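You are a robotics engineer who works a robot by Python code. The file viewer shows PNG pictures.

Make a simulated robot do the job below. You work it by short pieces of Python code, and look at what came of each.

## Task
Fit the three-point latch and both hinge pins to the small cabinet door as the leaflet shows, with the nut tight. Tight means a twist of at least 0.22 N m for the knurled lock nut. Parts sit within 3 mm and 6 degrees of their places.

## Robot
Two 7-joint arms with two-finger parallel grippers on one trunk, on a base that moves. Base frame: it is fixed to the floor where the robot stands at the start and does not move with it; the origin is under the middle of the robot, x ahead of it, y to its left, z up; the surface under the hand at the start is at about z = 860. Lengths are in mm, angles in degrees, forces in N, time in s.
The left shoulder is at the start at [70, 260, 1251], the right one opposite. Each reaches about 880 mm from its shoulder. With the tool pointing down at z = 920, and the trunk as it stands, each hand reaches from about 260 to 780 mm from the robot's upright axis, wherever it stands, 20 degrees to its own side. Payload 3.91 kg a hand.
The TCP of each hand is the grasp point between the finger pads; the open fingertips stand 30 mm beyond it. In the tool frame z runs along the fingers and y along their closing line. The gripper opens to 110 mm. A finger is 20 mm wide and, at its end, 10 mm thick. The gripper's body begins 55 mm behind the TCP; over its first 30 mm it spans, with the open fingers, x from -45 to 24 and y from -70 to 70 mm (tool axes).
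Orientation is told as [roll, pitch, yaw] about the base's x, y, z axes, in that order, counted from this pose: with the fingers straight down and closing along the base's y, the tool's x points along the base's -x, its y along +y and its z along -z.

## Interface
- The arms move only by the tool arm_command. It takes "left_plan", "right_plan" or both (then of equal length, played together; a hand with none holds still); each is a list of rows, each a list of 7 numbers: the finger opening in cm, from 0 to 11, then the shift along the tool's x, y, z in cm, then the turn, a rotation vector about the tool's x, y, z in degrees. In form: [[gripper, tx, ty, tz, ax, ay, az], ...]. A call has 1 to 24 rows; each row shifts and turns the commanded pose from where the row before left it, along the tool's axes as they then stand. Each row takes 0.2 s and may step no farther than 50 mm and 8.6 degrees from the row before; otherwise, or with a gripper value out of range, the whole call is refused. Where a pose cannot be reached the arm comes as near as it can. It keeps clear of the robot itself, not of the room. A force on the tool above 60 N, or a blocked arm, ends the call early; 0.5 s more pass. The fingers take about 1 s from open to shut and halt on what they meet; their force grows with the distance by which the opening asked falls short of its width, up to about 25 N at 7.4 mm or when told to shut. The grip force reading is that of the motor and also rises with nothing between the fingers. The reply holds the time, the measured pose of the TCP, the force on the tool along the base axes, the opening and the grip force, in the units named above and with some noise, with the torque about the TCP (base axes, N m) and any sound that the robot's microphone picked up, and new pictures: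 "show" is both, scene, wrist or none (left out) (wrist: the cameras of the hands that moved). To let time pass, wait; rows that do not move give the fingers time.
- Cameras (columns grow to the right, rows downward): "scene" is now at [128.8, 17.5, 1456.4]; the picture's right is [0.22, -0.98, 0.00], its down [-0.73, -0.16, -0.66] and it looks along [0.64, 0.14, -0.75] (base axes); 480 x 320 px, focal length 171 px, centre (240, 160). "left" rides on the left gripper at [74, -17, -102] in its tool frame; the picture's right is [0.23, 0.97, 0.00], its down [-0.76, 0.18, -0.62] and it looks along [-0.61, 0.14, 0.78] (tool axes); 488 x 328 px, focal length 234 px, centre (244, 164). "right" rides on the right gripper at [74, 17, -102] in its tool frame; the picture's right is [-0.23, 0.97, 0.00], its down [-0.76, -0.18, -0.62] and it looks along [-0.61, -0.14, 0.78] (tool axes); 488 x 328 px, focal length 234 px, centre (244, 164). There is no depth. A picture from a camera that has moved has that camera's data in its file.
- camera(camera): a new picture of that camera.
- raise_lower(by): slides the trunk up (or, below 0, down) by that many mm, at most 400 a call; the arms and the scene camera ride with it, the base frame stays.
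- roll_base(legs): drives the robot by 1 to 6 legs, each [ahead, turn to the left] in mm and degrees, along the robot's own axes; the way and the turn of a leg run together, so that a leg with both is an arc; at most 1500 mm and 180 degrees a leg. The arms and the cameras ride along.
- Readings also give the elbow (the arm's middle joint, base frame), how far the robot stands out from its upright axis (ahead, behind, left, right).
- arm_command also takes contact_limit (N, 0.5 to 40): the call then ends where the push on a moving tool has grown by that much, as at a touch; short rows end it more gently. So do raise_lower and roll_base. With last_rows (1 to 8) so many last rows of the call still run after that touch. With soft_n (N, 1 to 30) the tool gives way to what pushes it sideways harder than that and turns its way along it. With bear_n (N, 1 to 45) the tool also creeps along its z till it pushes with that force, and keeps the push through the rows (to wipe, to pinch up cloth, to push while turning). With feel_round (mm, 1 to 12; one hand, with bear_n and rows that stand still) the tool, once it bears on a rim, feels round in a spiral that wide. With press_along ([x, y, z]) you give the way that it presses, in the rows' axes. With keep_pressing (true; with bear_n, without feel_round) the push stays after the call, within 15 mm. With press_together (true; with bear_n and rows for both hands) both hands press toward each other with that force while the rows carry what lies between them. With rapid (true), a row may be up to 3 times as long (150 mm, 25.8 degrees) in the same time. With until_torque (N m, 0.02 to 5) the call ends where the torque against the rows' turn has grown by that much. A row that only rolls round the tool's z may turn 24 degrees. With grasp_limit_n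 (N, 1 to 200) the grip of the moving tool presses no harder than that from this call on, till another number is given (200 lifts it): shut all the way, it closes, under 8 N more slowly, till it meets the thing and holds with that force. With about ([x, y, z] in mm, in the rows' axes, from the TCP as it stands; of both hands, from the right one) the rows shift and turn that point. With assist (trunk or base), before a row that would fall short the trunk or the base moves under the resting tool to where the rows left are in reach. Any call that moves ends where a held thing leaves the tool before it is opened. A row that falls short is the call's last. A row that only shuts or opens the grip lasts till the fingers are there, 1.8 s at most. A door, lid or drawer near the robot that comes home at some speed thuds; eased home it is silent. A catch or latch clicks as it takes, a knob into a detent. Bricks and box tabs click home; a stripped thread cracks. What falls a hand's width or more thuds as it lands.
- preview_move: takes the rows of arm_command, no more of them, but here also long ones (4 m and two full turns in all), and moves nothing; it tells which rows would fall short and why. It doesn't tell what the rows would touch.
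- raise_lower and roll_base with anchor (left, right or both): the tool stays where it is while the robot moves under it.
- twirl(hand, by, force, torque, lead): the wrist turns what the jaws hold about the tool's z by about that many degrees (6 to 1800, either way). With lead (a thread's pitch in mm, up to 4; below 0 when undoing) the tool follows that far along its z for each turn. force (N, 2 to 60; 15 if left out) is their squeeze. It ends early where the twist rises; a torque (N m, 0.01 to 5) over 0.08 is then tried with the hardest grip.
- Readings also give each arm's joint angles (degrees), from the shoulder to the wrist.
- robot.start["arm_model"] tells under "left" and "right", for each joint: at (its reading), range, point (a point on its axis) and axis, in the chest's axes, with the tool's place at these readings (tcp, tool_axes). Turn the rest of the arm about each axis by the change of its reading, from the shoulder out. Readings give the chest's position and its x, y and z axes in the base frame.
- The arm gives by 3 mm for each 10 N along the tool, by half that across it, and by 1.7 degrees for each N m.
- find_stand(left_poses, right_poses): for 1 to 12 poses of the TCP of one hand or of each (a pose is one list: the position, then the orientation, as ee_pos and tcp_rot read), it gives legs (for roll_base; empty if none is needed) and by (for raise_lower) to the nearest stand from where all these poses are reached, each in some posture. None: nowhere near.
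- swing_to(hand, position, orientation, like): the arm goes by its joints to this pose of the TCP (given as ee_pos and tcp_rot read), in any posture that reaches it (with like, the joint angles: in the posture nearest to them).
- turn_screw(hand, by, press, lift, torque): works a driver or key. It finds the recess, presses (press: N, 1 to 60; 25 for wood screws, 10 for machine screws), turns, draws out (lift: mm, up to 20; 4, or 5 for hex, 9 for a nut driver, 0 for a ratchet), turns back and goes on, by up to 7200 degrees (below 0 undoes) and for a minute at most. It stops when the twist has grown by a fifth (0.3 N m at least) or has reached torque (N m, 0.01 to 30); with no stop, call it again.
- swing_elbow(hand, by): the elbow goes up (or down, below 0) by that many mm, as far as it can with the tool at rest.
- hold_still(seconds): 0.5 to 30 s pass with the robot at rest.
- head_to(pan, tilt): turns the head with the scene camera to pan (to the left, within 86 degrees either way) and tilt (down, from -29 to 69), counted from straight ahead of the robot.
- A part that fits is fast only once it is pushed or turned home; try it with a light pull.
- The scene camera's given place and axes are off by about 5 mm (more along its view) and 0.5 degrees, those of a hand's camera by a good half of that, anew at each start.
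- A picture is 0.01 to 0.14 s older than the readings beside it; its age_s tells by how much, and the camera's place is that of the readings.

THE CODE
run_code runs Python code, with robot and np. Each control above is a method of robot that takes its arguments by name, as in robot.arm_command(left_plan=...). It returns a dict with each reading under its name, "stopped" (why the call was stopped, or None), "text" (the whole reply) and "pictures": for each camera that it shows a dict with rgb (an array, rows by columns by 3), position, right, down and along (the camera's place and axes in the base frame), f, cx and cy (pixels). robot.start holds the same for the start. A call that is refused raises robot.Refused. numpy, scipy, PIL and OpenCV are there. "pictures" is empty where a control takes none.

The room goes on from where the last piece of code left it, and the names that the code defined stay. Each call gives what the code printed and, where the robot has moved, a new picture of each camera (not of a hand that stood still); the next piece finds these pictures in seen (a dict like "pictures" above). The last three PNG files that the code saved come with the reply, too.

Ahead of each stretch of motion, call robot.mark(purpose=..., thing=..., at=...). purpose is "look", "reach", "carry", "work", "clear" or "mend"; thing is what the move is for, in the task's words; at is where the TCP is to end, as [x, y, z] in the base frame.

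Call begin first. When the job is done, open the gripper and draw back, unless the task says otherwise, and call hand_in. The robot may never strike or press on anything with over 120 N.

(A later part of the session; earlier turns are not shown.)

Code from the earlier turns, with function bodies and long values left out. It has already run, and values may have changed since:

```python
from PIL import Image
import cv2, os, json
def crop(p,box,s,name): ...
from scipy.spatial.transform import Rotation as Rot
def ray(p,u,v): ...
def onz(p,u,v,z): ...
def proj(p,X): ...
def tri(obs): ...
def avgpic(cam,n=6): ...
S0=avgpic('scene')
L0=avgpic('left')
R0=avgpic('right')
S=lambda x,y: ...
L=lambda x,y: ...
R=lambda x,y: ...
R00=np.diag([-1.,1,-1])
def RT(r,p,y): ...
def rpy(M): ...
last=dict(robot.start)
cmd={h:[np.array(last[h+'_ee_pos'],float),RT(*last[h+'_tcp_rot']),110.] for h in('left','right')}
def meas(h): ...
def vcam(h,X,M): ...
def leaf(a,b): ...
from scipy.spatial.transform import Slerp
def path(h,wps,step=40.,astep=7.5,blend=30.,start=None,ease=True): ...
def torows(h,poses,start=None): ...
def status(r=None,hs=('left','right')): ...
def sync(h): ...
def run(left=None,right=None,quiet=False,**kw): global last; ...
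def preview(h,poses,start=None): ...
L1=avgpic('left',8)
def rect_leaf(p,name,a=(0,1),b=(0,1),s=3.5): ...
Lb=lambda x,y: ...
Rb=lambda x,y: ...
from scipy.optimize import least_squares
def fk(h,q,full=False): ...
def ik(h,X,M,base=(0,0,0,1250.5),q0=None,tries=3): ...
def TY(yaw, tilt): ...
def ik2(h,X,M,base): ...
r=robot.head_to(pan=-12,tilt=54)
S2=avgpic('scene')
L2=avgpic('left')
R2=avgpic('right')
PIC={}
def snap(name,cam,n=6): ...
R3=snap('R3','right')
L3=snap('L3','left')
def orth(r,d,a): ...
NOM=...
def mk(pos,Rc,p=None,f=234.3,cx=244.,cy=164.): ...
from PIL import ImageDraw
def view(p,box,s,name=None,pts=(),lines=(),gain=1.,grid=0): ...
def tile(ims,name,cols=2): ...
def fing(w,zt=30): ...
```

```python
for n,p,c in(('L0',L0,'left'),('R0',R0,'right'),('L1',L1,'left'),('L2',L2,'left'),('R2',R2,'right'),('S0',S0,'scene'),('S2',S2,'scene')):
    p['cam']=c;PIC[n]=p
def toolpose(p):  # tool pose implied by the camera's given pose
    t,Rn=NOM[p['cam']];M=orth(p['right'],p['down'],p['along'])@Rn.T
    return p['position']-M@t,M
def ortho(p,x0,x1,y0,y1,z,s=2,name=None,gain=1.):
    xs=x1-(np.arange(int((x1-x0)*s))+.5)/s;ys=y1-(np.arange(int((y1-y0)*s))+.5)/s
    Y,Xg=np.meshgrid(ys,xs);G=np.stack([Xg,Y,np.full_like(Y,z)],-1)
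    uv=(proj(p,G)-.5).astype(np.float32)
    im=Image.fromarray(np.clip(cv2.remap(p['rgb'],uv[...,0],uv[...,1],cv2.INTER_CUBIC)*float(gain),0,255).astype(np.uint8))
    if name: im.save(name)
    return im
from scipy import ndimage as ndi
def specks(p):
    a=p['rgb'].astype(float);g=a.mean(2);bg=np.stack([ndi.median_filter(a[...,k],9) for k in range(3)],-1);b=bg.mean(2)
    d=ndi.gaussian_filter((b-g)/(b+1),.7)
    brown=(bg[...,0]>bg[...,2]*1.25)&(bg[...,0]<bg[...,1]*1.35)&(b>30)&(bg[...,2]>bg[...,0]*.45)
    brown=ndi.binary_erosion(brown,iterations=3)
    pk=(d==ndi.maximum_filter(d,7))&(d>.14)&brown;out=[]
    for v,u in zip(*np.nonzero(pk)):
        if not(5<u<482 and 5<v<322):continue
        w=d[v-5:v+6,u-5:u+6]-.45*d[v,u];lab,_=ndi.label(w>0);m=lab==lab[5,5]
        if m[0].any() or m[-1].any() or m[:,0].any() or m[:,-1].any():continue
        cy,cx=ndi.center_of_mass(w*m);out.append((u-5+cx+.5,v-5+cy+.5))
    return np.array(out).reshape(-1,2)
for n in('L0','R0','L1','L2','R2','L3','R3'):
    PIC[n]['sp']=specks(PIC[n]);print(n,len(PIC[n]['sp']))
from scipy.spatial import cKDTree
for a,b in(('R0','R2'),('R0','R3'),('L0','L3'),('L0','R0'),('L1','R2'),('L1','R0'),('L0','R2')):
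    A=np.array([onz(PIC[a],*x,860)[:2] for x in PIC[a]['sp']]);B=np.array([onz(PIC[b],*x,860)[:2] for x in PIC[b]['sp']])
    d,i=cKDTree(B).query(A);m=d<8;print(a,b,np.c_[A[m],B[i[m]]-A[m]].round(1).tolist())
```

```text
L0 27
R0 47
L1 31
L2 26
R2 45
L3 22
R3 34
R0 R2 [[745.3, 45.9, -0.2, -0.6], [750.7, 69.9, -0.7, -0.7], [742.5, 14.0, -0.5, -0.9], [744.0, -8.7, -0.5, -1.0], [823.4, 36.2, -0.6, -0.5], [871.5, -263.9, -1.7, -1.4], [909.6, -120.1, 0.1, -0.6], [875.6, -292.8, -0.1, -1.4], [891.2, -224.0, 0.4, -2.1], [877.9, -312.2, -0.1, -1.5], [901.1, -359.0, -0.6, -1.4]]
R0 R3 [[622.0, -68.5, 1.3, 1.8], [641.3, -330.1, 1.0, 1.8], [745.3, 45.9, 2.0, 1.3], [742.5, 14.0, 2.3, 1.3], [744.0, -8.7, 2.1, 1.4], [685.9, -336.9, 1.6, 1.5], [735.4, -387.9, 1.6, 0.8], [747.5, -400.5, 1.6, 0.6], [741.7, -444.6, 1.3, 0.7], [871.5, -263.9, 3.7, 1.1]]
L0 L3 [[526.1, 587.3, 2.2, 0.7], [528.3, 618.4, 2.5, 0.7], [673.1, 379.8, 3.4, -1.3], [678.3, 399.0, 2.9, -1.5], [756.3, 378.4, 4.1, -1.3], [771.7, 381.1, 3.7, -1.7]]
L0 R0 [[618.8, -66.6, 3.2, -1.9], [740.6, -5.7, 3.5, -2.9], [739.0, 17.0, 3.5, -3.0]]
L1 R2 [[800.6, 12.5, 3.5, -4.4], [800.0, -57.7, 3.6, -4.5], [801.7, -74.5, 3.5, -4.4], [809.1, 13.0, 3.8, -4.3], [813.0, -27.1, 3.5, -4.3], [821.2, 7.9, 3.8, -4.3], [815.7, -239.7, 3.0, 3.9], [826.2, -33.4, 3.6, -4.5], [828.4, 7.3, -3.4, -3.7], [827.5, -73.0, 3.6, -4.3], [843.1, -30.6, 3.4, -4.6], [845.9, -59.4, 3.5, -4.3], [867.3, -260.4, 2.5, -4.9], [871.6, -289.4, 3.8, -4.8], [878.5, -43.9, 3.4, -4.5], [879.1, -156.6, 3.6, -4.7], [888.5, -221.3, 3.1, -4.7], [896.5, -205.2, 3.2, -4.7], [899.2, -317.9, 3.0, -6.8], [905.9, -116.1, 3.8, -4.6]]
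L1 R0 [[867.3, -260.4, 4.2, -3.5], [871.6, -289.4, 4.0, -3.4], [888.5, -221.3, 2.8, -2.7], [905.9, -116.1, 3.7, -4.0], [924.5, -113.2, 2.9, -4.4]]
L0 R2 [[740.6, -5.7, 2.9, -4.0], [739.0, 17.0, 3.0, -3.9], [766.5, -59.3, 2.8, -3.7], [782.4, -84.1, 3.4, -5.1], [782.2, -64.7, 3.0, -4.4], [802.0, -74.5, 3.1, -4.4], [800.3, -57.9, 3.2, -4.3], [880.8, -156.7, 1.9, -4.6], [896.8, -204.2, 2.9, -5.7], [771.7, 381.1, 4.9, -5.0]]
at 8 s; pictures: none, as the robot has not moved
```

```python
FO=[('right',110.2,-1,1,153.6,134.0),('right',110.2,-1,-1,165.4,156.2),('right',110.2,1,1,330,96),('right',110.2,1,-1,330,123),('right',50,-1,1,196.4,124.8),('right',50,-1,-1,206.6,148),('right',50,1,1,278.6,106.6),
('left',110.2,-1,1,154,94),('left',110.2,-1,-1,154,121.4),('left',110.2,1,1,335.2,131.2),('left',110.2,1,-1,321.8,155.8),('left',50.2,-1,1,206.4,103.6),('left',50.2,1,1,290,122),('left',50.2,1,-1,280.2,147.6)]
rod=lambda v: cv2.Rodrigues(np.radians(np.array(v,float)))[0]
CAL=dict(left=np.zeros(6),right=np.zeros(6),z0=860.,g=np.array([1.5,9.6,30]));DP={}
def tcam(h,p=None,cal=None):
    c=(cal or CAL)[h];t,Rn=NOM[h];return mk(t+c[:3],Rn@rod(c[3:]),p)
def tpose(n,dp=None):
    p=PIC[n]
    if 'tp' not in p:p['tp']=toolpose(p)
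    X,M=p['tp'];d=(dp or DP).get(n,np.zeros(6));return X+d[:3],rod(d[3:])@M
def C(n,cal=None,dp=None):
    p=PIC[n]
    if p['cam']=='scene':return p
    X,M=tpose(n,dp);c=(cal or CAL)[p['cam']];t,Rn=NOM[p['cam']]
    return mk(X+M@(t+c[:3]),M@Rn@rod(c[3:]),p)
def TC(n): return tcam(PIC[n]['cam'],PIC[n])
def backz(p,uv,z):
    d=p['along']+np.outer((uv[:,0]-p['cx'])/p['f'],p['right'])+np.outer((uv[:,1]-p['cy'])/p['f'],p['down'])
    t=(z-p['position'][2])/d[:,2];return p['position']+d*t[:,None],t
MP={}  # manual points name -> [(pic,u,v)]
def BA(names,rad=6,fix=False,verbose=True):
    pts=[]
    for n in names:
        if 'sp' not in PIC[n]:PIC[n]['sp']=specks(PIC[n])
        if len(PIC[n]['sp'])==0: continue
        G,t=backz(C(n),PIC[n]['sp'],CAL['z0'])
        pts+=[(n,uv,g) for uv,g,tt in zip(PIC[n]['sp'],G,t) if -310<g[1]<640 and 410<g[0]<1000 and tt>0]
    tr=[]
    for n,uv,g in pts:
        ds=[np.linalg.norm(np.mean([x[2] for x in t],0)-g) if all(x[0]!=n for x in t) else 99 for t in tr]
        if ds and min(ds)<rad: tr[int(np.argmin(ds))].append((n,uv,g))
        else: tr.append([(n,uv,g)])
    tr=[t for t in tr if len(t)>1]
    ob={n:(np.array([i for i,t in enumerate(tr) for x in t if x[0]==n],int),np.array([x[1] for t in tr for x in t if x[0]==n]).reshape(-1,2)) for n in names}
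    def un(x): return dict(left=x[:6],right=x[6:12],z0=x[12],g=x[13:16]),{n:x[16+6*i:22+6*i] for i,n in enumerate(names)}
    def rob(r,s): return np.sign(r)*s*np.sqrt(np.log1p((r/s)**2))
    def f(x,raw=False):
        cal,dp=un(x);cs={n:C(n,cal,dp) for n in names};Sm=np.zeros((len(tr),3));Wm=np.zeros(len(tr))
        for n in names:
            i,uv=ob[n]
            if len(i): G,t=backz(cs[n],uv,cal['z0']);Sm[i]+=G/t[:,None]**2;Wm[i]+=1/t**2
        Sm/=Wm[:,None]
        r1=np.concatenate([(proj(cs[n],Sm[ob[n][0]])-ob[n][1]).ravel() for n in names if len(ob[n][0])])
        r2=np.concatenate([proj(tcam(h,None,cal),[sx*cal['g'][1],sy*(w/2+cal['g'][0]),cal['g'][2]])-(u,v) for h,w,sy,sx,u,v in FO])
        r3=[]
        for k,o in MP.items():
            o=[(cs[n],u,v) for n,u,v in o if n in names]
            if len(o)>1:
                X=tri(o)[0];r3+=[proj(p,X)-(u,v) for p,u,v in o]
        r3=np.array(r3).ravel()
        if raw:return r1,r2,r3
        pr=[x[:12]/np.tile([2.5,2.5,2.5,.3,.3,.3],2),(x[13:16]-[1.5,9.7,30])/[1,.5,.7],x[16:]/np.tile([.5,.5,.5,.08,.08,.08],len(names))]
        return np.concatenate([rob(r1/.25,2),r2/.7,rob(r3/.3,3)]+pr)
    x0=np.r_[CAL['left'],CAL['right'],CAL['z0'],CAL['g'],np.concatenate([DP.get(n,np.zeros(6)) for n in names])]
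    s=least_squares(f,x0,max_nfev=25);cal,dp=un(s.x);CAL.update(cal);DP.update(dp)
    r1,r2,r3=f(s.x,True)
    print('tracks',len(tr),'med',np.median(abs(r1)).round(2),'fing rms',r2.std().round(2),'man',r3.std().round(2) if len(r3) else None,{k:np.round(v,2).tolist() for k,v in CAL.items()})
    if verbose:
        for n in names:print(n,len(ob[n][0]),DP[n].round(2).tolist())
names=['L0','R0','L1','L2','R2','L3','R3']
BA(names,6.5,verbose=False);BA(names,2.5)
ortho(C('R3'),610,870,-310,-70,872,4,'a.png',1.2);ortho(C('R0'),610,870,-310,-70,872,4,'b.png',1.2)
```

```text
tracks 39 med 0.07 fing rms 0.49 man None {'left': [-1.7, -0.79, 2.12, -0.31, -0.03, 0.07], 'right': [-0.32, 1.64, 0.38, -0.02, 0.29, 0.02], 'z0': 861.46, 'g': [1.22, 9.5, 30.01]}
tracks 39 med 0.06 fing rms 0.49 man None {'left': [-1.71, -0.74, 2.12, -0.3, -0.05, 0.06], 'right': [-0.3, 1.68, 0.44, -0.03, 0.28, 0.01], 'z0': 861.44, 'g': [1.22, 9.5, 30.03]}
L0 16 [0.23, 0.11, 0.61, -0.0, -0.05, -0.06]
R0 12 [-0.11, 0.01, -0.12, -0.04, 0.01, 0.02]
L1 18 [0.13, -0.08, -0.06, 0.03, 0.0, 0.05]
L2 2 [0.37, 0.44, 0.25, 0.07, -0.05, -0.01]
R2 30 [0.24, 0.38, -0.02, 0.01, -0.05, -0.0]
L3 9 [-0.35, -0.82, -0.24, -0.09, 0.04, 0.04]
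R3 9 [-0.5, -0.03, -0.41, 0.03, 0.05, 0.03]
at 8 s; pictures: a.png, b.png
```

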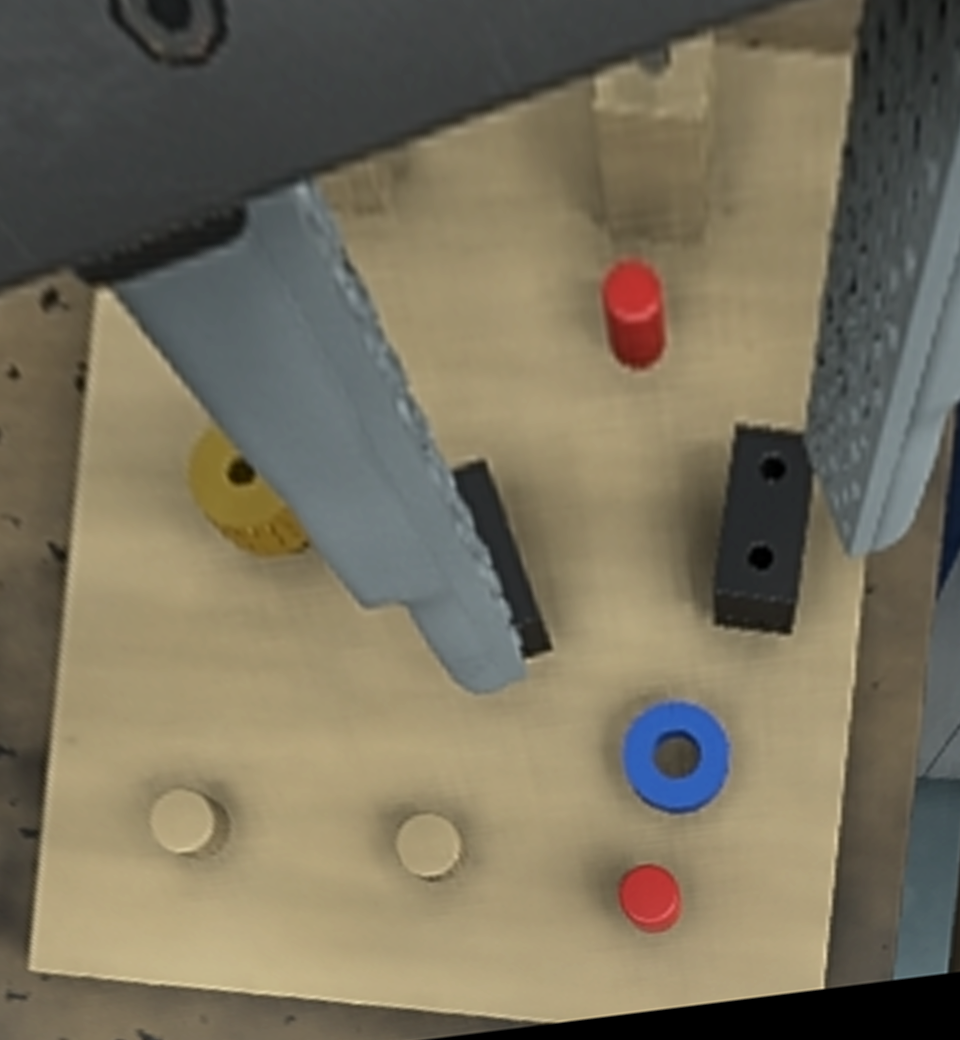

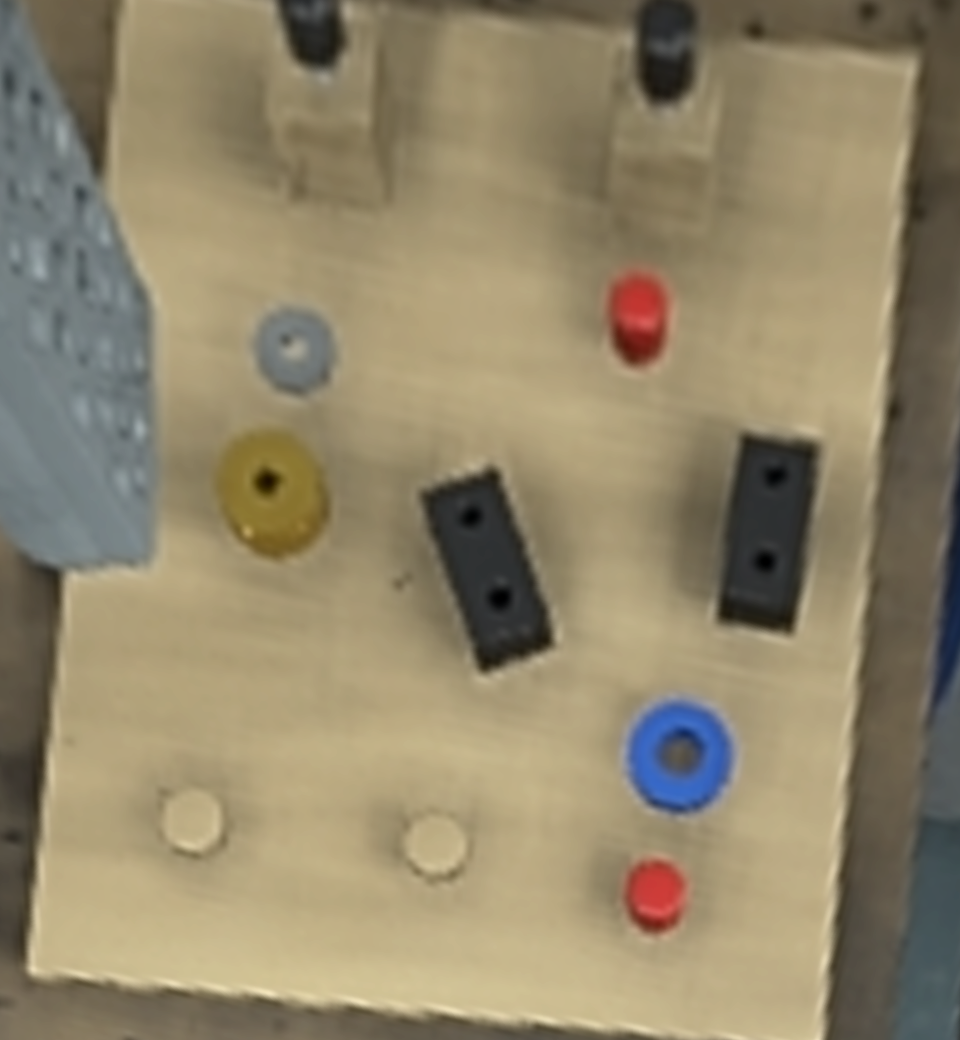

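```python
def unortho(n,px,py,x1=870,y1=-70,z=872,s=4):
    return (C(n),*proj(C(n),[x1-py/s,y1-px/s,z]))
def T_(*o): return tri([(C(n),u,v) for n,u,v in o])
print('board corner',tri([unortho('R3',29,970),unortho('R0',27,975),(C('L0'),146/3,64/3)]))
print('board corner2',tri([unortho('R0',918,57),(C('R2'),225/3,211/3)]))
print('nut',tri([unortho('R3',241,471),unortho('R0',267,482),(C('R2'),464/3,22/3),(C('L0'),51/3,259/3)]))
print('washer',tri([unortho('R0',295,349),(C('R2'),476/3,110/3),(C('L0'),90/3,312/3)]))
print('capB',tri([unortho('R3',632,290),unortho('R0',638,302),(C('R2'),307/3,100/3)]))
print('peg',tri([unortho('R3',182,821),unortho('R0',192,820),(C('L0'),63/3,120/3)]))
print('gA',tri([unortho('R3',773,468),unortho('R0',775,475)]),tri([unortho('R3',761,557),unortho('R0',764,561)]))
print('blue',tri([unortho('R3',677,754),unortho('R0',680,753)]))
def circ(c,r,a0=0,a1=360,n=40,M=None):
    a=np.radians(np.linspace(a0,a1,n));P=np.c_[r*np.cos(a),r*np.sin(a),0*a]
    return np.array(c,float)+(P if M is None else P@M.T)
def fitedges(model,x0,sig=None,rng_=2.5,it=4,thr=6,verbose=True):
    """model(x) -> list of (camera, Nx3 polyline). Fits x to colour edges."""
    x=np.array(x0,float);x0=x.copy();sig=np.full(len(x),50.) if sig is None else np.array(sig,float)
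    for k in range(it):
        Rr=max(1.0,rng_*(.65**k));ts=np.arange(-Rr,Rr+.01,.1);tg=[]
        for p,Pl in model(x):
            uv=proj(p,Pl);t=np.gradient(uv,axis=0);nr=np.c_[-t[:,1],t[:,0]];nr/=np.linalg.norm(nr,axis=1)[:,None]
            def smp(o):
                q=(uv[:,None]+nr[:,None]*(ts+o)[None,:,None]-.5).astype(np.float32)
                return cv2.remap(p['rgb'].astype(np.float32),q[...,0],q[...,1],cv2.INTER_CUBIC,borderMode=cv2.BORDER_REPLICATE)
            g=np.linalg.norm(smp(.6)-smp(-.6),axis=2);j=g.argmax(1);ok=(j>0)&(j<len(ts)-1)&(g.max(1)>thr)
            tg.append((uv+nr*ts[j][:,None],nr,ok))
        def f(x): return np.r_[np.concatenate([((proj(p,Pl)-e)*nr).sum(1)[ok] for (p,Pl),(e,nr,ok) in zip(model(x),tg)])/.4,(x-x0)/sig]
        nobs=sum(t[2].sum() for t in tg)
        def fr(x):
            r=f(x);r[:nobs]=np.sign(r[:nobs])*np.sqrt(np.log1p(r[:nobs]**2));return r
        s=least_squares(fr,x);x=s.x
    if verbose: print('fit',np.round(x,2).tolist(),'n',nobs,'/',sum(len(t[2]) for t in tg),'med px',np.round(np.median(abs(f(x)[:nobs]))*.4,2))
    return x
def far(p,c): return np.degrees(np.arctan2(c[1]-p['position'][1],c[0]-p['position'][0]))
def ringmodel(ns):
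    def m(x):
        o=[]
        for n in ns:
            p=C(n);a=far(p,x)
            o+=[(p,circ(x[:3],x[3],a-85,a+85,20)),(p,circ([x[0],x[1],x[2]-x[5]],x[3],a+95,a+265,20)),(p,circ(x[:3],x[4],a+95,a+265,12))]
        return o
    return m
m=ringmodel(['R3','R0']);x=fitedges(m,[680.5,-239.5,875,13,6,7])
tile([view(C('R3'),(215,55,275,105),12,lines=[l for p,l in m(x)[:3]]),view(C('R0'),(243,75,273,100),24,lines=[l for p,l in m(x)[3:]])],'a.png')
view(C('L0'),(190,0,240,35),20,'b.png',gain=1.5)
```

```text
board corner (array([627.3, -75. , 868.3]), [0.8, 0.5, 0.6])
board corner2 (array([ 856.8, -299.7,  870.4]), [0.1, 0.1])
nut (array([ 739.1, -141. ,  891.1]), [0.2, 0.1, 0.3, 0.4])
washer (array([ 781.6, -144.2,  873.7]), [0.2, 0.2, 0.3])
capB (array([ 786. , -229.3,  884.9]), [0.1, 0.3, 0.2])
peg (array([ 662.8, -119.2,  877.4]), [0.5, 0.4, 0.8])
gA (array([ 744.4, -262.6,  884.6]), [0.2, 0.2]) (array([ 723.3, -259.9,  884.9]), [0.3, 0.3])
blue (array([ 677.7, -239.8,  882.7]), [0.0, 0.0])
fit [677.03, -239.65, 884.04, 12.47, 5.64, 5.45] n 104 / 104 med px 0.1
at 8 s; pictures: a.png, b.png
```

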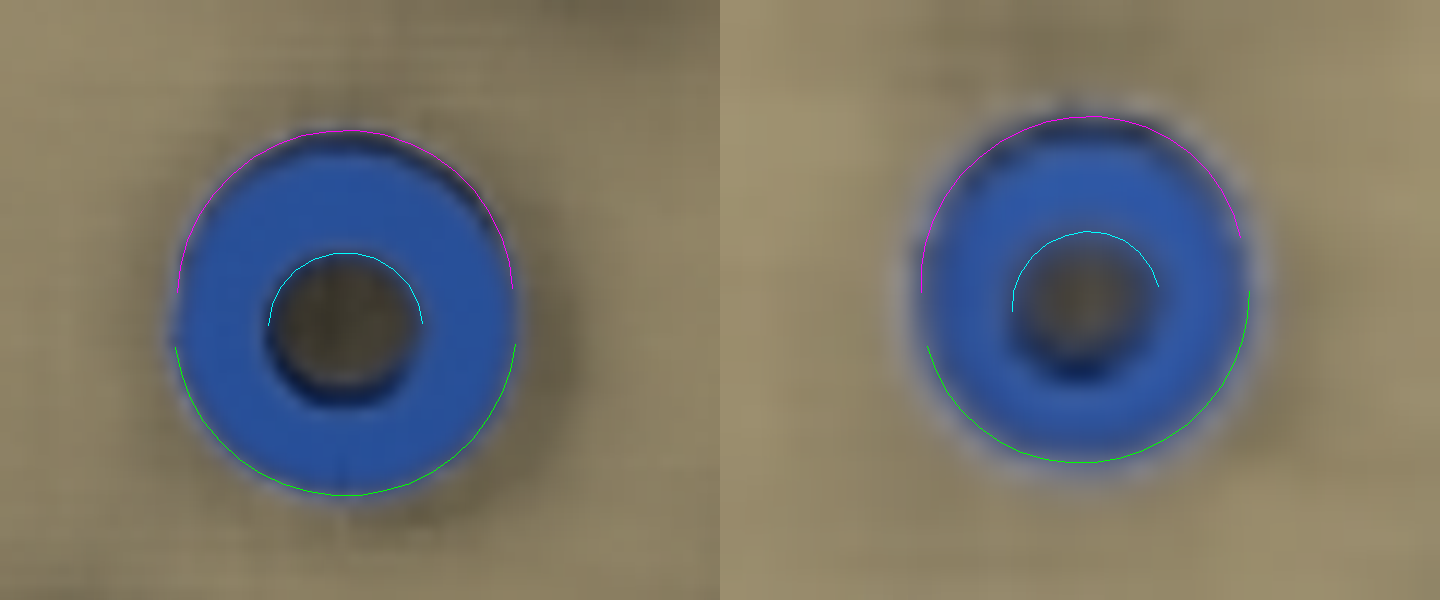

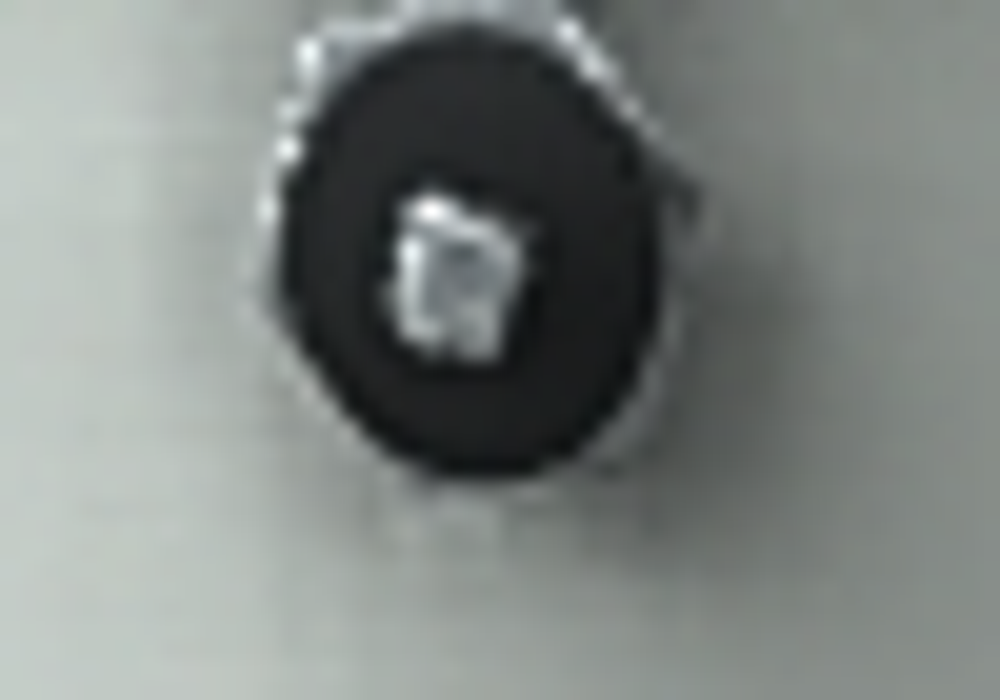

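```python
def resync(n):
    h=PIC[n]['cam'];X,M=tpose(n);cmd[h][0],cmd[h][1]=X,M
def pr(n):
    X,M=tpose(n);print(n,'tool',X.round(2).tolist(),rpy(M).round(2).tolist())
resync('R3');resync('L3')
robot.mark(purpose='reach',thing='blue spacer',at=[677.3,-239.7,909])
run(right=path('right',[([677.3,-239.7,935],TY(20,0),38),([677.3,-239.7,909],None,38)],step=22))
snap('R4','right');names.append('R4');BA(names,2.5,verbose=False);pr('R4')
m=ringmodel(['R4','R3','R0']);x=fitedges(m,[677.3,-239.7,883.5,12.5,5.6,6]);ring=x
X,M=tpose('R4');print(M.T@(x[:3]-X))
view(C('R4'),(150,20,350,200),6,'a.png',lines=[l for p,l in m(x)[:3]])
```

```text
t 9.2 stopped None
right pos [675.3, -238.7, 906.8] rot [-0.1, -0.1, 19.8] F [0.6, 0.0, 0.2] T [-0.02, -0.02, -0.01] w 37.9 gf 0.0
  >> right joints allow a turn about the tool's z of: [30.0, -310.0]
tracks 40 med 0.06 fing rms 0.5 man None {'left': [-1.69, -0.72, 2.01, -0.28, -0.06, 0.06], 'right': [-0.41, 1.63, 0.44, 0.01, 0.29, 0.02], 'z0': 861.78, 'g': [1.23, 9.5, 30.05]}
R4 tool [676.2, -239.87, 909.15] [-0.06, 0.04, 19.79]
fit [679.01, -239.26, 878.23, 12.78, 5.88, 6.02] n 155 / 156 med px 0.11
[-2.9 -0.3 30.9]
at 9 s; pictures: scene, right, a.png
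```

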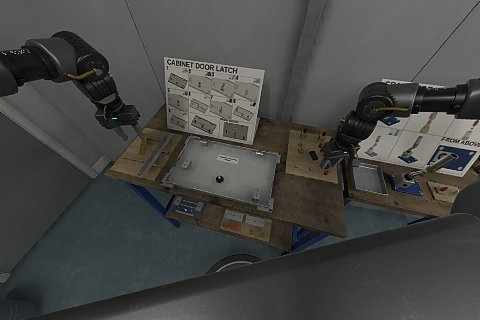

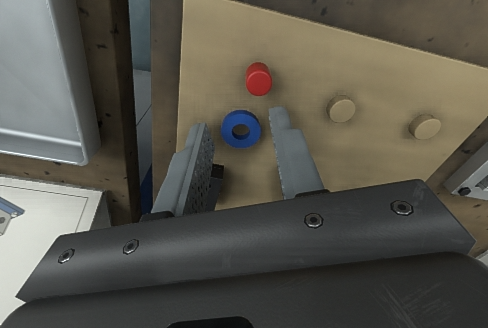

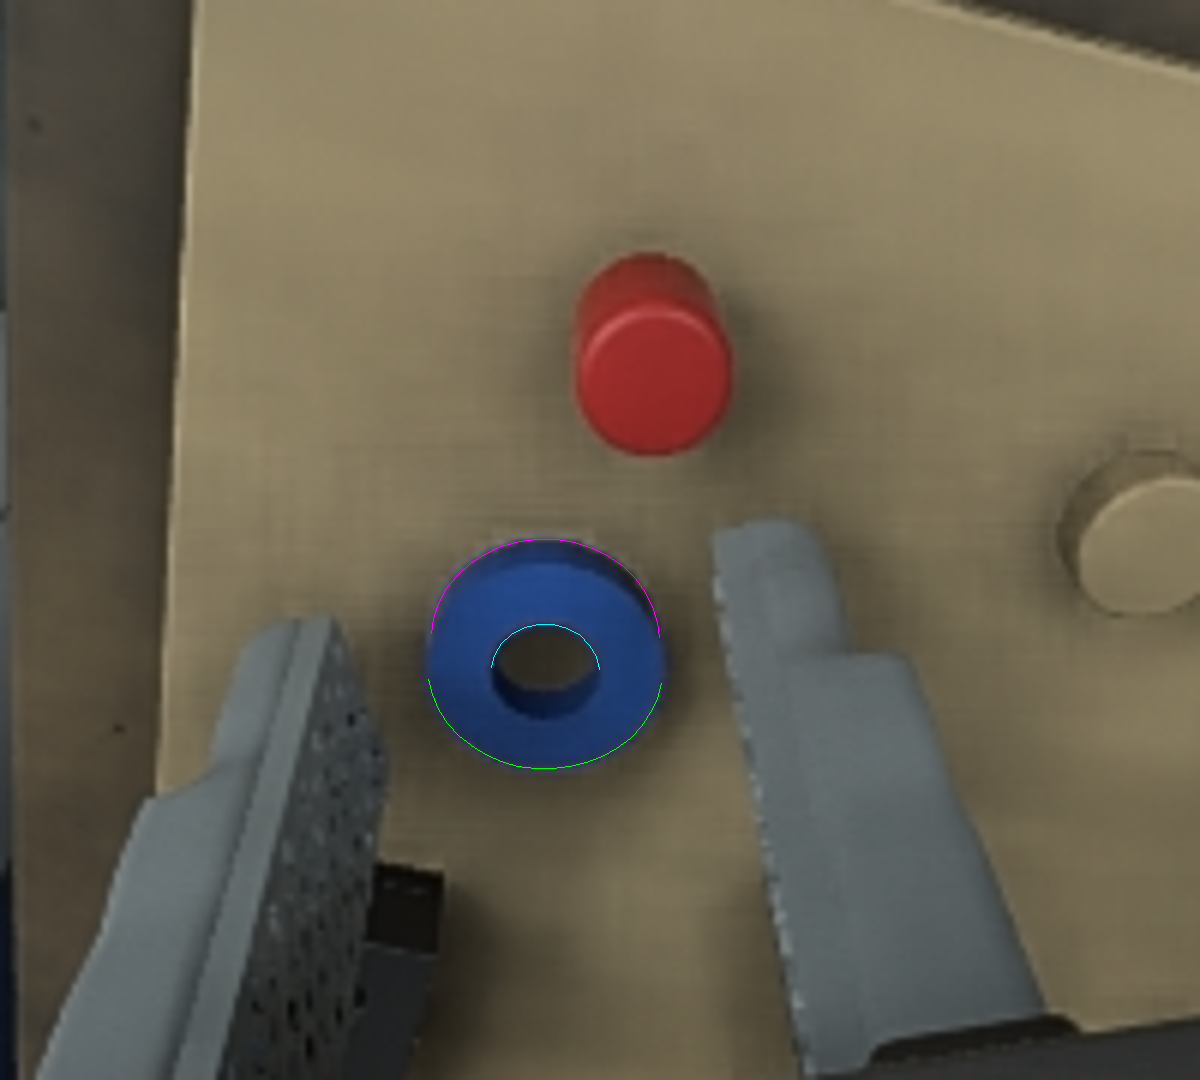

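```python
def mpc(key,n,c,r,arc=180,rng_=3):
    p=C(n);a=far(p,c)
    x=fitedges(lambda x:[(p,circ([x[0],x[1],c[2]],x[2],a-arc,a+arc,30))],[c[0],c[1],r],rng_=rng_,thr=3)
    MP[key]=[o for o in MP.get(key,[]) if o[0]!=n]+[(n,*proj(p,[x[0],x[1],c[2]]))]
    return x
def mpt(key): 
    X,e=T_(*MP[key]);print(key,X.round(2).tolist(),e);return X
def mpm(key,n,model,x0,sig):
    x=fitedges(model([n]),x0,sig)
    MP[key]=[o for o in MP.get(key,[]) if o[0]!=n]+[(n,*proj(C(n),x[:3]))]
    return x
for n in('R0','R3','R4'): mpm('blue',n,ringmodel,[679.5,-239.2,876,13,6,6],[9,9,.01,9,9,9])
def cylmodel(ns):
    def m(x):
        o=[]
        for n in ns:
            p=C(n);a=far(p,x)
            o+=[(p,circ(x[:3],x[3],a-85,a+85,20)),(p,circ([x[0],x[1],x[2]-x[4]],x[3],a+95,a+265,20))]
        return o
    return m
c=onz(C('R4'),150+655/6,20+380/6,885)
for n in('R0','R3','R4'): mpm('capA',n,cylmodel,[*c,7,15],[9,9,.01,9,9])
for n in('R0','R3','R4'): mpc('peg1',n,[662.8,-119.2,877.4],7.5)
c=onz(C('R4'),342.5,111,877.4)
for n in('R0','R3','R4'): mpc('peg2',n,c,7.5)
BA(names,2.5,verbose=False);pr('R4')
for k in MP:mpt(k)
```

```text
fit [679.9, -239.62, 876.0, 12.74, 5.5, 6.22] n 52 / 52 med px 0.09
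fit [679.78, -238.96, 876.0, 12.96, 5.91, 5.61] n 52 / 52 med px 0.12
fit [680.37, -239.16, 876.0, 13.0, 6.05, 6.26] n 52 / 52 med px 0.11
fit [643.8, -233.48, 885.0, 6.96, 13.76] n 40 / 40 med px 0.09
fit [643.9, -232.89, 885.0, 7.0, 15.69] n 36 / 40 med px 0.09
fit [643.92, -233.11, 885.0, 7.02, 15.2] n 38 / 40 med px 0.09
fit [662.96, -119.26, 7.43] n 30 / 30 med px 0.11
fit [663.05, -118.54, 7.65] n 30 / 30 med px 0.09
fit [663.31, -118.04, 7.73] n 30 / 30 med px 0.12
fit [656.97, -179.4, 7.17] n 30 / 30 med px 0.13
fit [657.22, -178.6, 7.63] n 30 / 30 med px 0.12
fit [657.48, -178.37, 7.67] n 30 / 30 med px 0.12
tracks 41 med 0.06 fing rms 0.5 man 0.07 {'left': [-1.63, -0.74, 1.93, -0.29, -0.05, 0.06], 'right': [-0.31, 1.61, 0.42, -0.01, 0.3, 0.02], 'z0': 861.91, 'g': [1.26, 9.51, 30.07]}
R4 tool [676.21, -239.87, 909.03] [-0.07, 0.03, 19.81]
blue [679.05, -239.29, 878.19] [0.1, 0.1, 0.0]
capA [643.73, -233.18, 885.49] [0.1, 0.1, 0.0]
peg1 [662.61, -119.4, 878.73] [0.0, 0.1, 0.0]
peg2 [656.59, -179.37, 879.25] [0.2, 0.2, 0.0]
at 9 s; pictures: none, as the robot has not moved
```

```python
def rel(h,d=(0,0,0),t=(0,0,0),M=None,g=None,n=1):
    p,M0,g0=cmd[h];q=p+np.array(d,float)+M0@np.array(t,float)
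    M1=M0 if M is None else M;sl=Slerp([0,1],Rot.from_matrix([M0,M1]))
    return [(p+(q-p)*(i+1)/n,sl((i+1)/n).as_matrix(),g0 if g is None else g) for i in range(n)]
resync('R4')
robot.mark(purpose='reach',thing='blue spacer',at=[679.5,-239.2,902])
run(right=rel('right',d=(3.3,0.6,-7),n=2),contact_limit=4)
run(right=rel('right',g=0),grasp_limit_n=15)
snap('R5','right');pr('R5')
def held(n,model,x0,sig):
    PIC['_t']=dict(TC(n));p=PIC['_t'];p['cam']='scene'
    for k in('position','right','down','along'):p[k]=R00@p[k]
    return fitedges(model(['_t']),x0,sig)   # in the upright tool frame (x forward, y left, z up at zero rpy)
x=held('R5',ringmodel,[0,0,-25,13,6,6],[9,9,9,.01,1,1])
view(PIC['_t'],(190,70,300,170),9,'a.png',lines=[l for p,l in ringmodel(['_t'])(x)])
```

```text
t 10.0 stopped None
right pos [678.4, -237.7, 900.2] rot [-0.1, 0.0, 19.8] F [-0.6, 0.2, -0.8] T [0.02, -0.02, 0.03] w 37.9 gf 0.2
  >> right joints allow a turn about the tool's z of: [30.0, -310.0]
t 11.6 stopped None
right pos [678.8, -237.7, 901.1] rot [-0.1, 0.0, 19.8] F [-0.2, -0.3, 0.2] T [0.0, -0.01, 0.0] w 25.4 gf 15.0
  >> left_mean force: [0.16, -0.12, 0.04]
  >> right_mean force: [-0.13, 0.04, 0.18]
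  >> right joints allow a turn about the tool's z of: [30.0, -310.0]
R5 tool [678.83, -237.51, 903.07] [-0.13, 0.06, 19.91]
fit [0.98, -0.13, -25.89, 13.0, 6.02, 5.9] n 48 / 52 med px 0.1
at 12 s; pictures: scene, right, a.png
```

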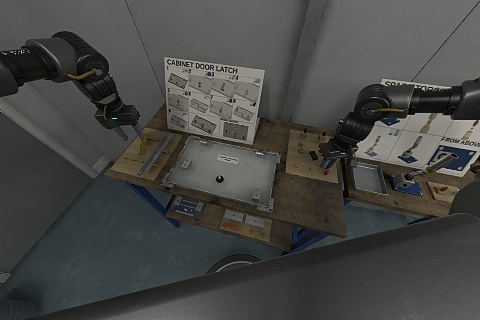

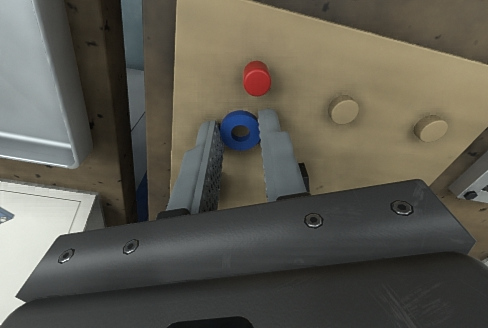

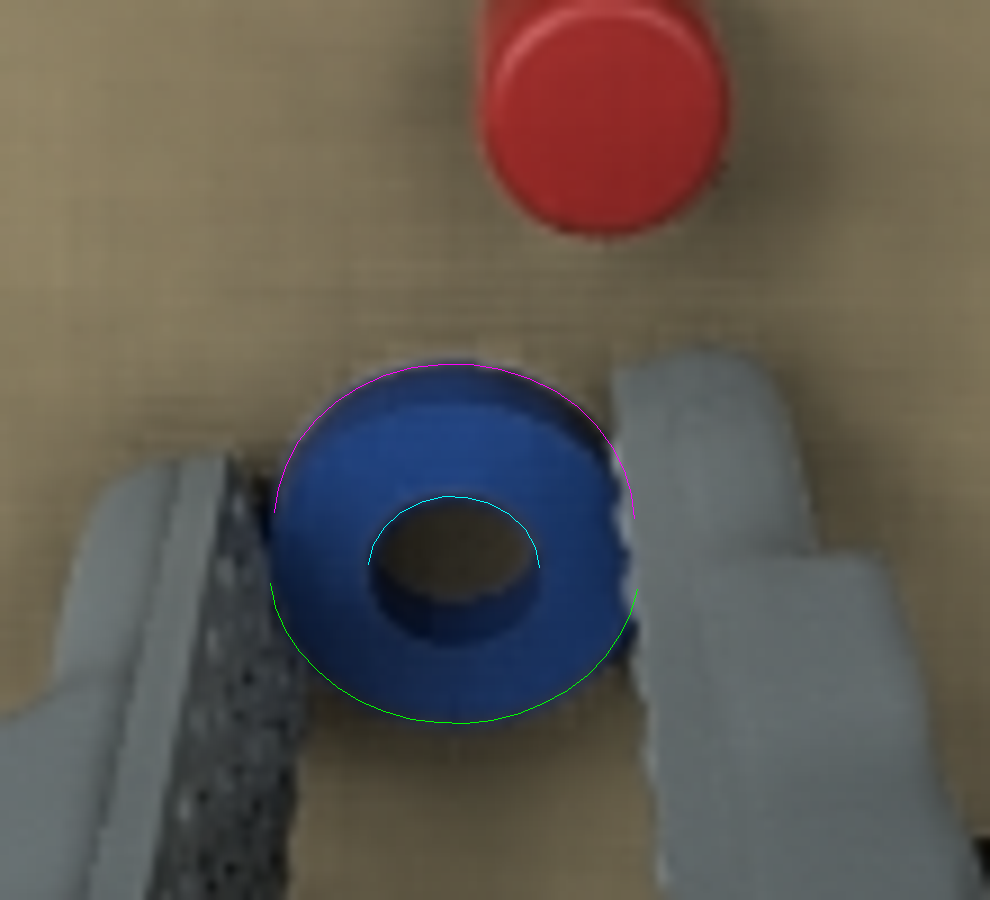

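```python
print(tri([(C('L0'),190+455/20,280/20),(S2,100+540/4.5,40+618/4.5),(S0,226.4,168)]))
sp=onz(C('L0'),190+455/20,275/20,893);print(sp)
robot.mark(purpose='carry',thing='blue spacer',at=[sp[0],sp[1],975])
run(right=path('right',[([679,-238,965],None),([sp[0],sp[1]-60,990],TY(84,0)),([sp[0],sp[1],975],None)]))
snap('R6','right');pr('R6')
x=held('R6',ringmodel,[1,0,-26,13,6,6],[9,9,9,.01,1,1])
view(C('R6'),(180,50,320,170),9,'a.png',grid=10)
```

```text
(array([557.4, 172.9, 887.2]), [2.1, 1.1, 1.2])
[555.3 175.2 893. ]
t 14.9 stopped None
right pos [556.4, 175.2, 974.0] rot [0.2, 0.1, 83.9] F [0.4, 0.4, 0.4] T [0.0, 0.01, -0.02] w 25.4 gf 14.3
  >> right joints allow a turn about the tool's z of: [50.0, -310.0]
R6 tool [555.95, 174.78, 975.92] [0.02, 0.06, 83.98]
fit [1.51, -0.2, -26.86, 13.0, 6.31, 6.18] n 47 / 52 med px 0.1
at 15 s; pictures: scene, right, a.png
```

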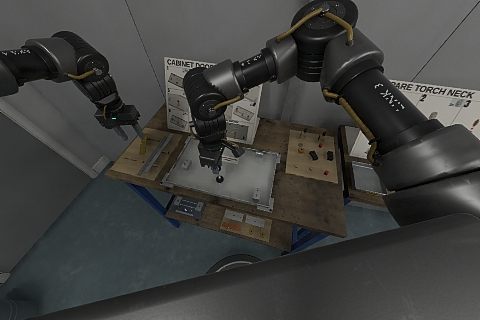

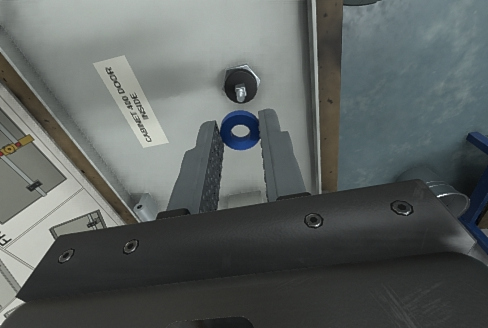

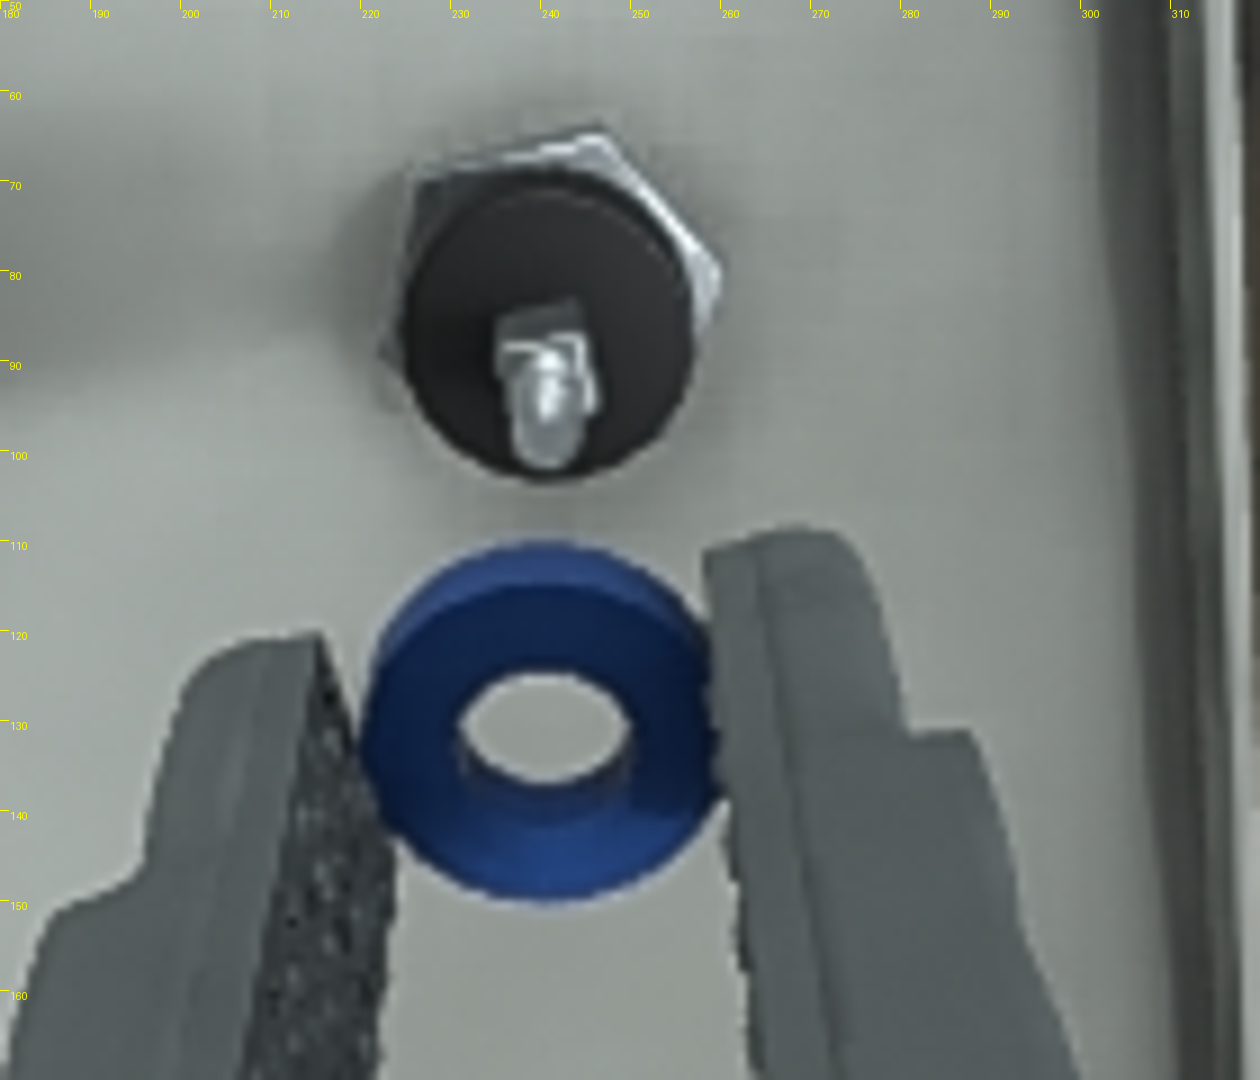

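```python
names+=['R5','R6']
for k in('peg1','peg2'): mpc(k,'R5',T_(*MP[k])[0],7.6)
BA(names,2.5,verbose=False);pr('R6');print(DP['R6'])
c=tri([(C('R6'),241,87.2),(C('L0'),190+468/20,258/20)]);print(c);c=c[0]
mpc('house','R6',c,14,arc=95,rng_=1.5);mpc('house','L0',c,14,arc=120,rng_=1.5)
BA(names,2.5,verbose=False);pr('R6');H=mpt('house')
DY=-6.0
def Rz(a): return Rot.from_euler('z',a,degrees=True).as_matrix()
def sq(c,a,b,yaw=DY,M=None): 
    M=Rz(yaw) if M is None else M
    return np.array(c,float)+np.array([[a,b,0],[a,-b,0],[-a,-b,0],[-a,b,0],[a,b,0]])@M.T/2
Z=np.array([0,0,1.])
ls=[circ(H,14),sq(H,8,8),sq(H+9*Z,8,8),circ(H+22*Z,3)]
tile([view(C('R6'),(218,62,264,108),16,lines=ls),view(C('R6'),(218,62,264,108),16)],'a.png')
ortho(C('R6'),440,800,100,420,864,3,'b.png')
```

```text
fit [662.99, -118.29, 7.67] n 30 / 30 med px 0.12
fit [657.03, -178.41, 7.67] n 30 / 30 med px 0.09
tracks 44 med 0.06 fing rms 0.51 man 0.07 {'left': [-1.6, -0.75, 1.87, -0.29, -0.05, 0.05], 'right': [-0.34, 1.53, 0.5, -0.0, 0.33, 0.03], 'z0': 862.19, 'g': [1.26, 9.51, 30.08]}
R6 tool [555.95, 174.78, 975.92] [0.02, 0.06, 83.98]
[0. 0. 0. 0. 0. 0.]
(array([556.1, 174.3, 874. ]), [0.4, 0.4])
fit [556.02, 174.95, 14.54] n 30 / 30 med px 0.09
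fit [556.87, 174.47, 14.44] n 30 / 30 med px 0.1
tracks 44 med 0.06 fing rms 0.52 man 0.07 {'left': [-1.48, -0.78, 1.62, -0.27, -0.05, 0.05], 'right': [-0.22, 1.52, 0.3, 0.01, 0.34, 0.02], 'z0': 862.34, 'g': [1.34, 9.53, 30.13]}
R6 tool [556.25, 174.78, 975.96] [0.01, 0.06, 83.98]
house [556.35, 174.5, 875.08] [0.1, 0.1]
at 15 s; pictures: a.png, b.png
```

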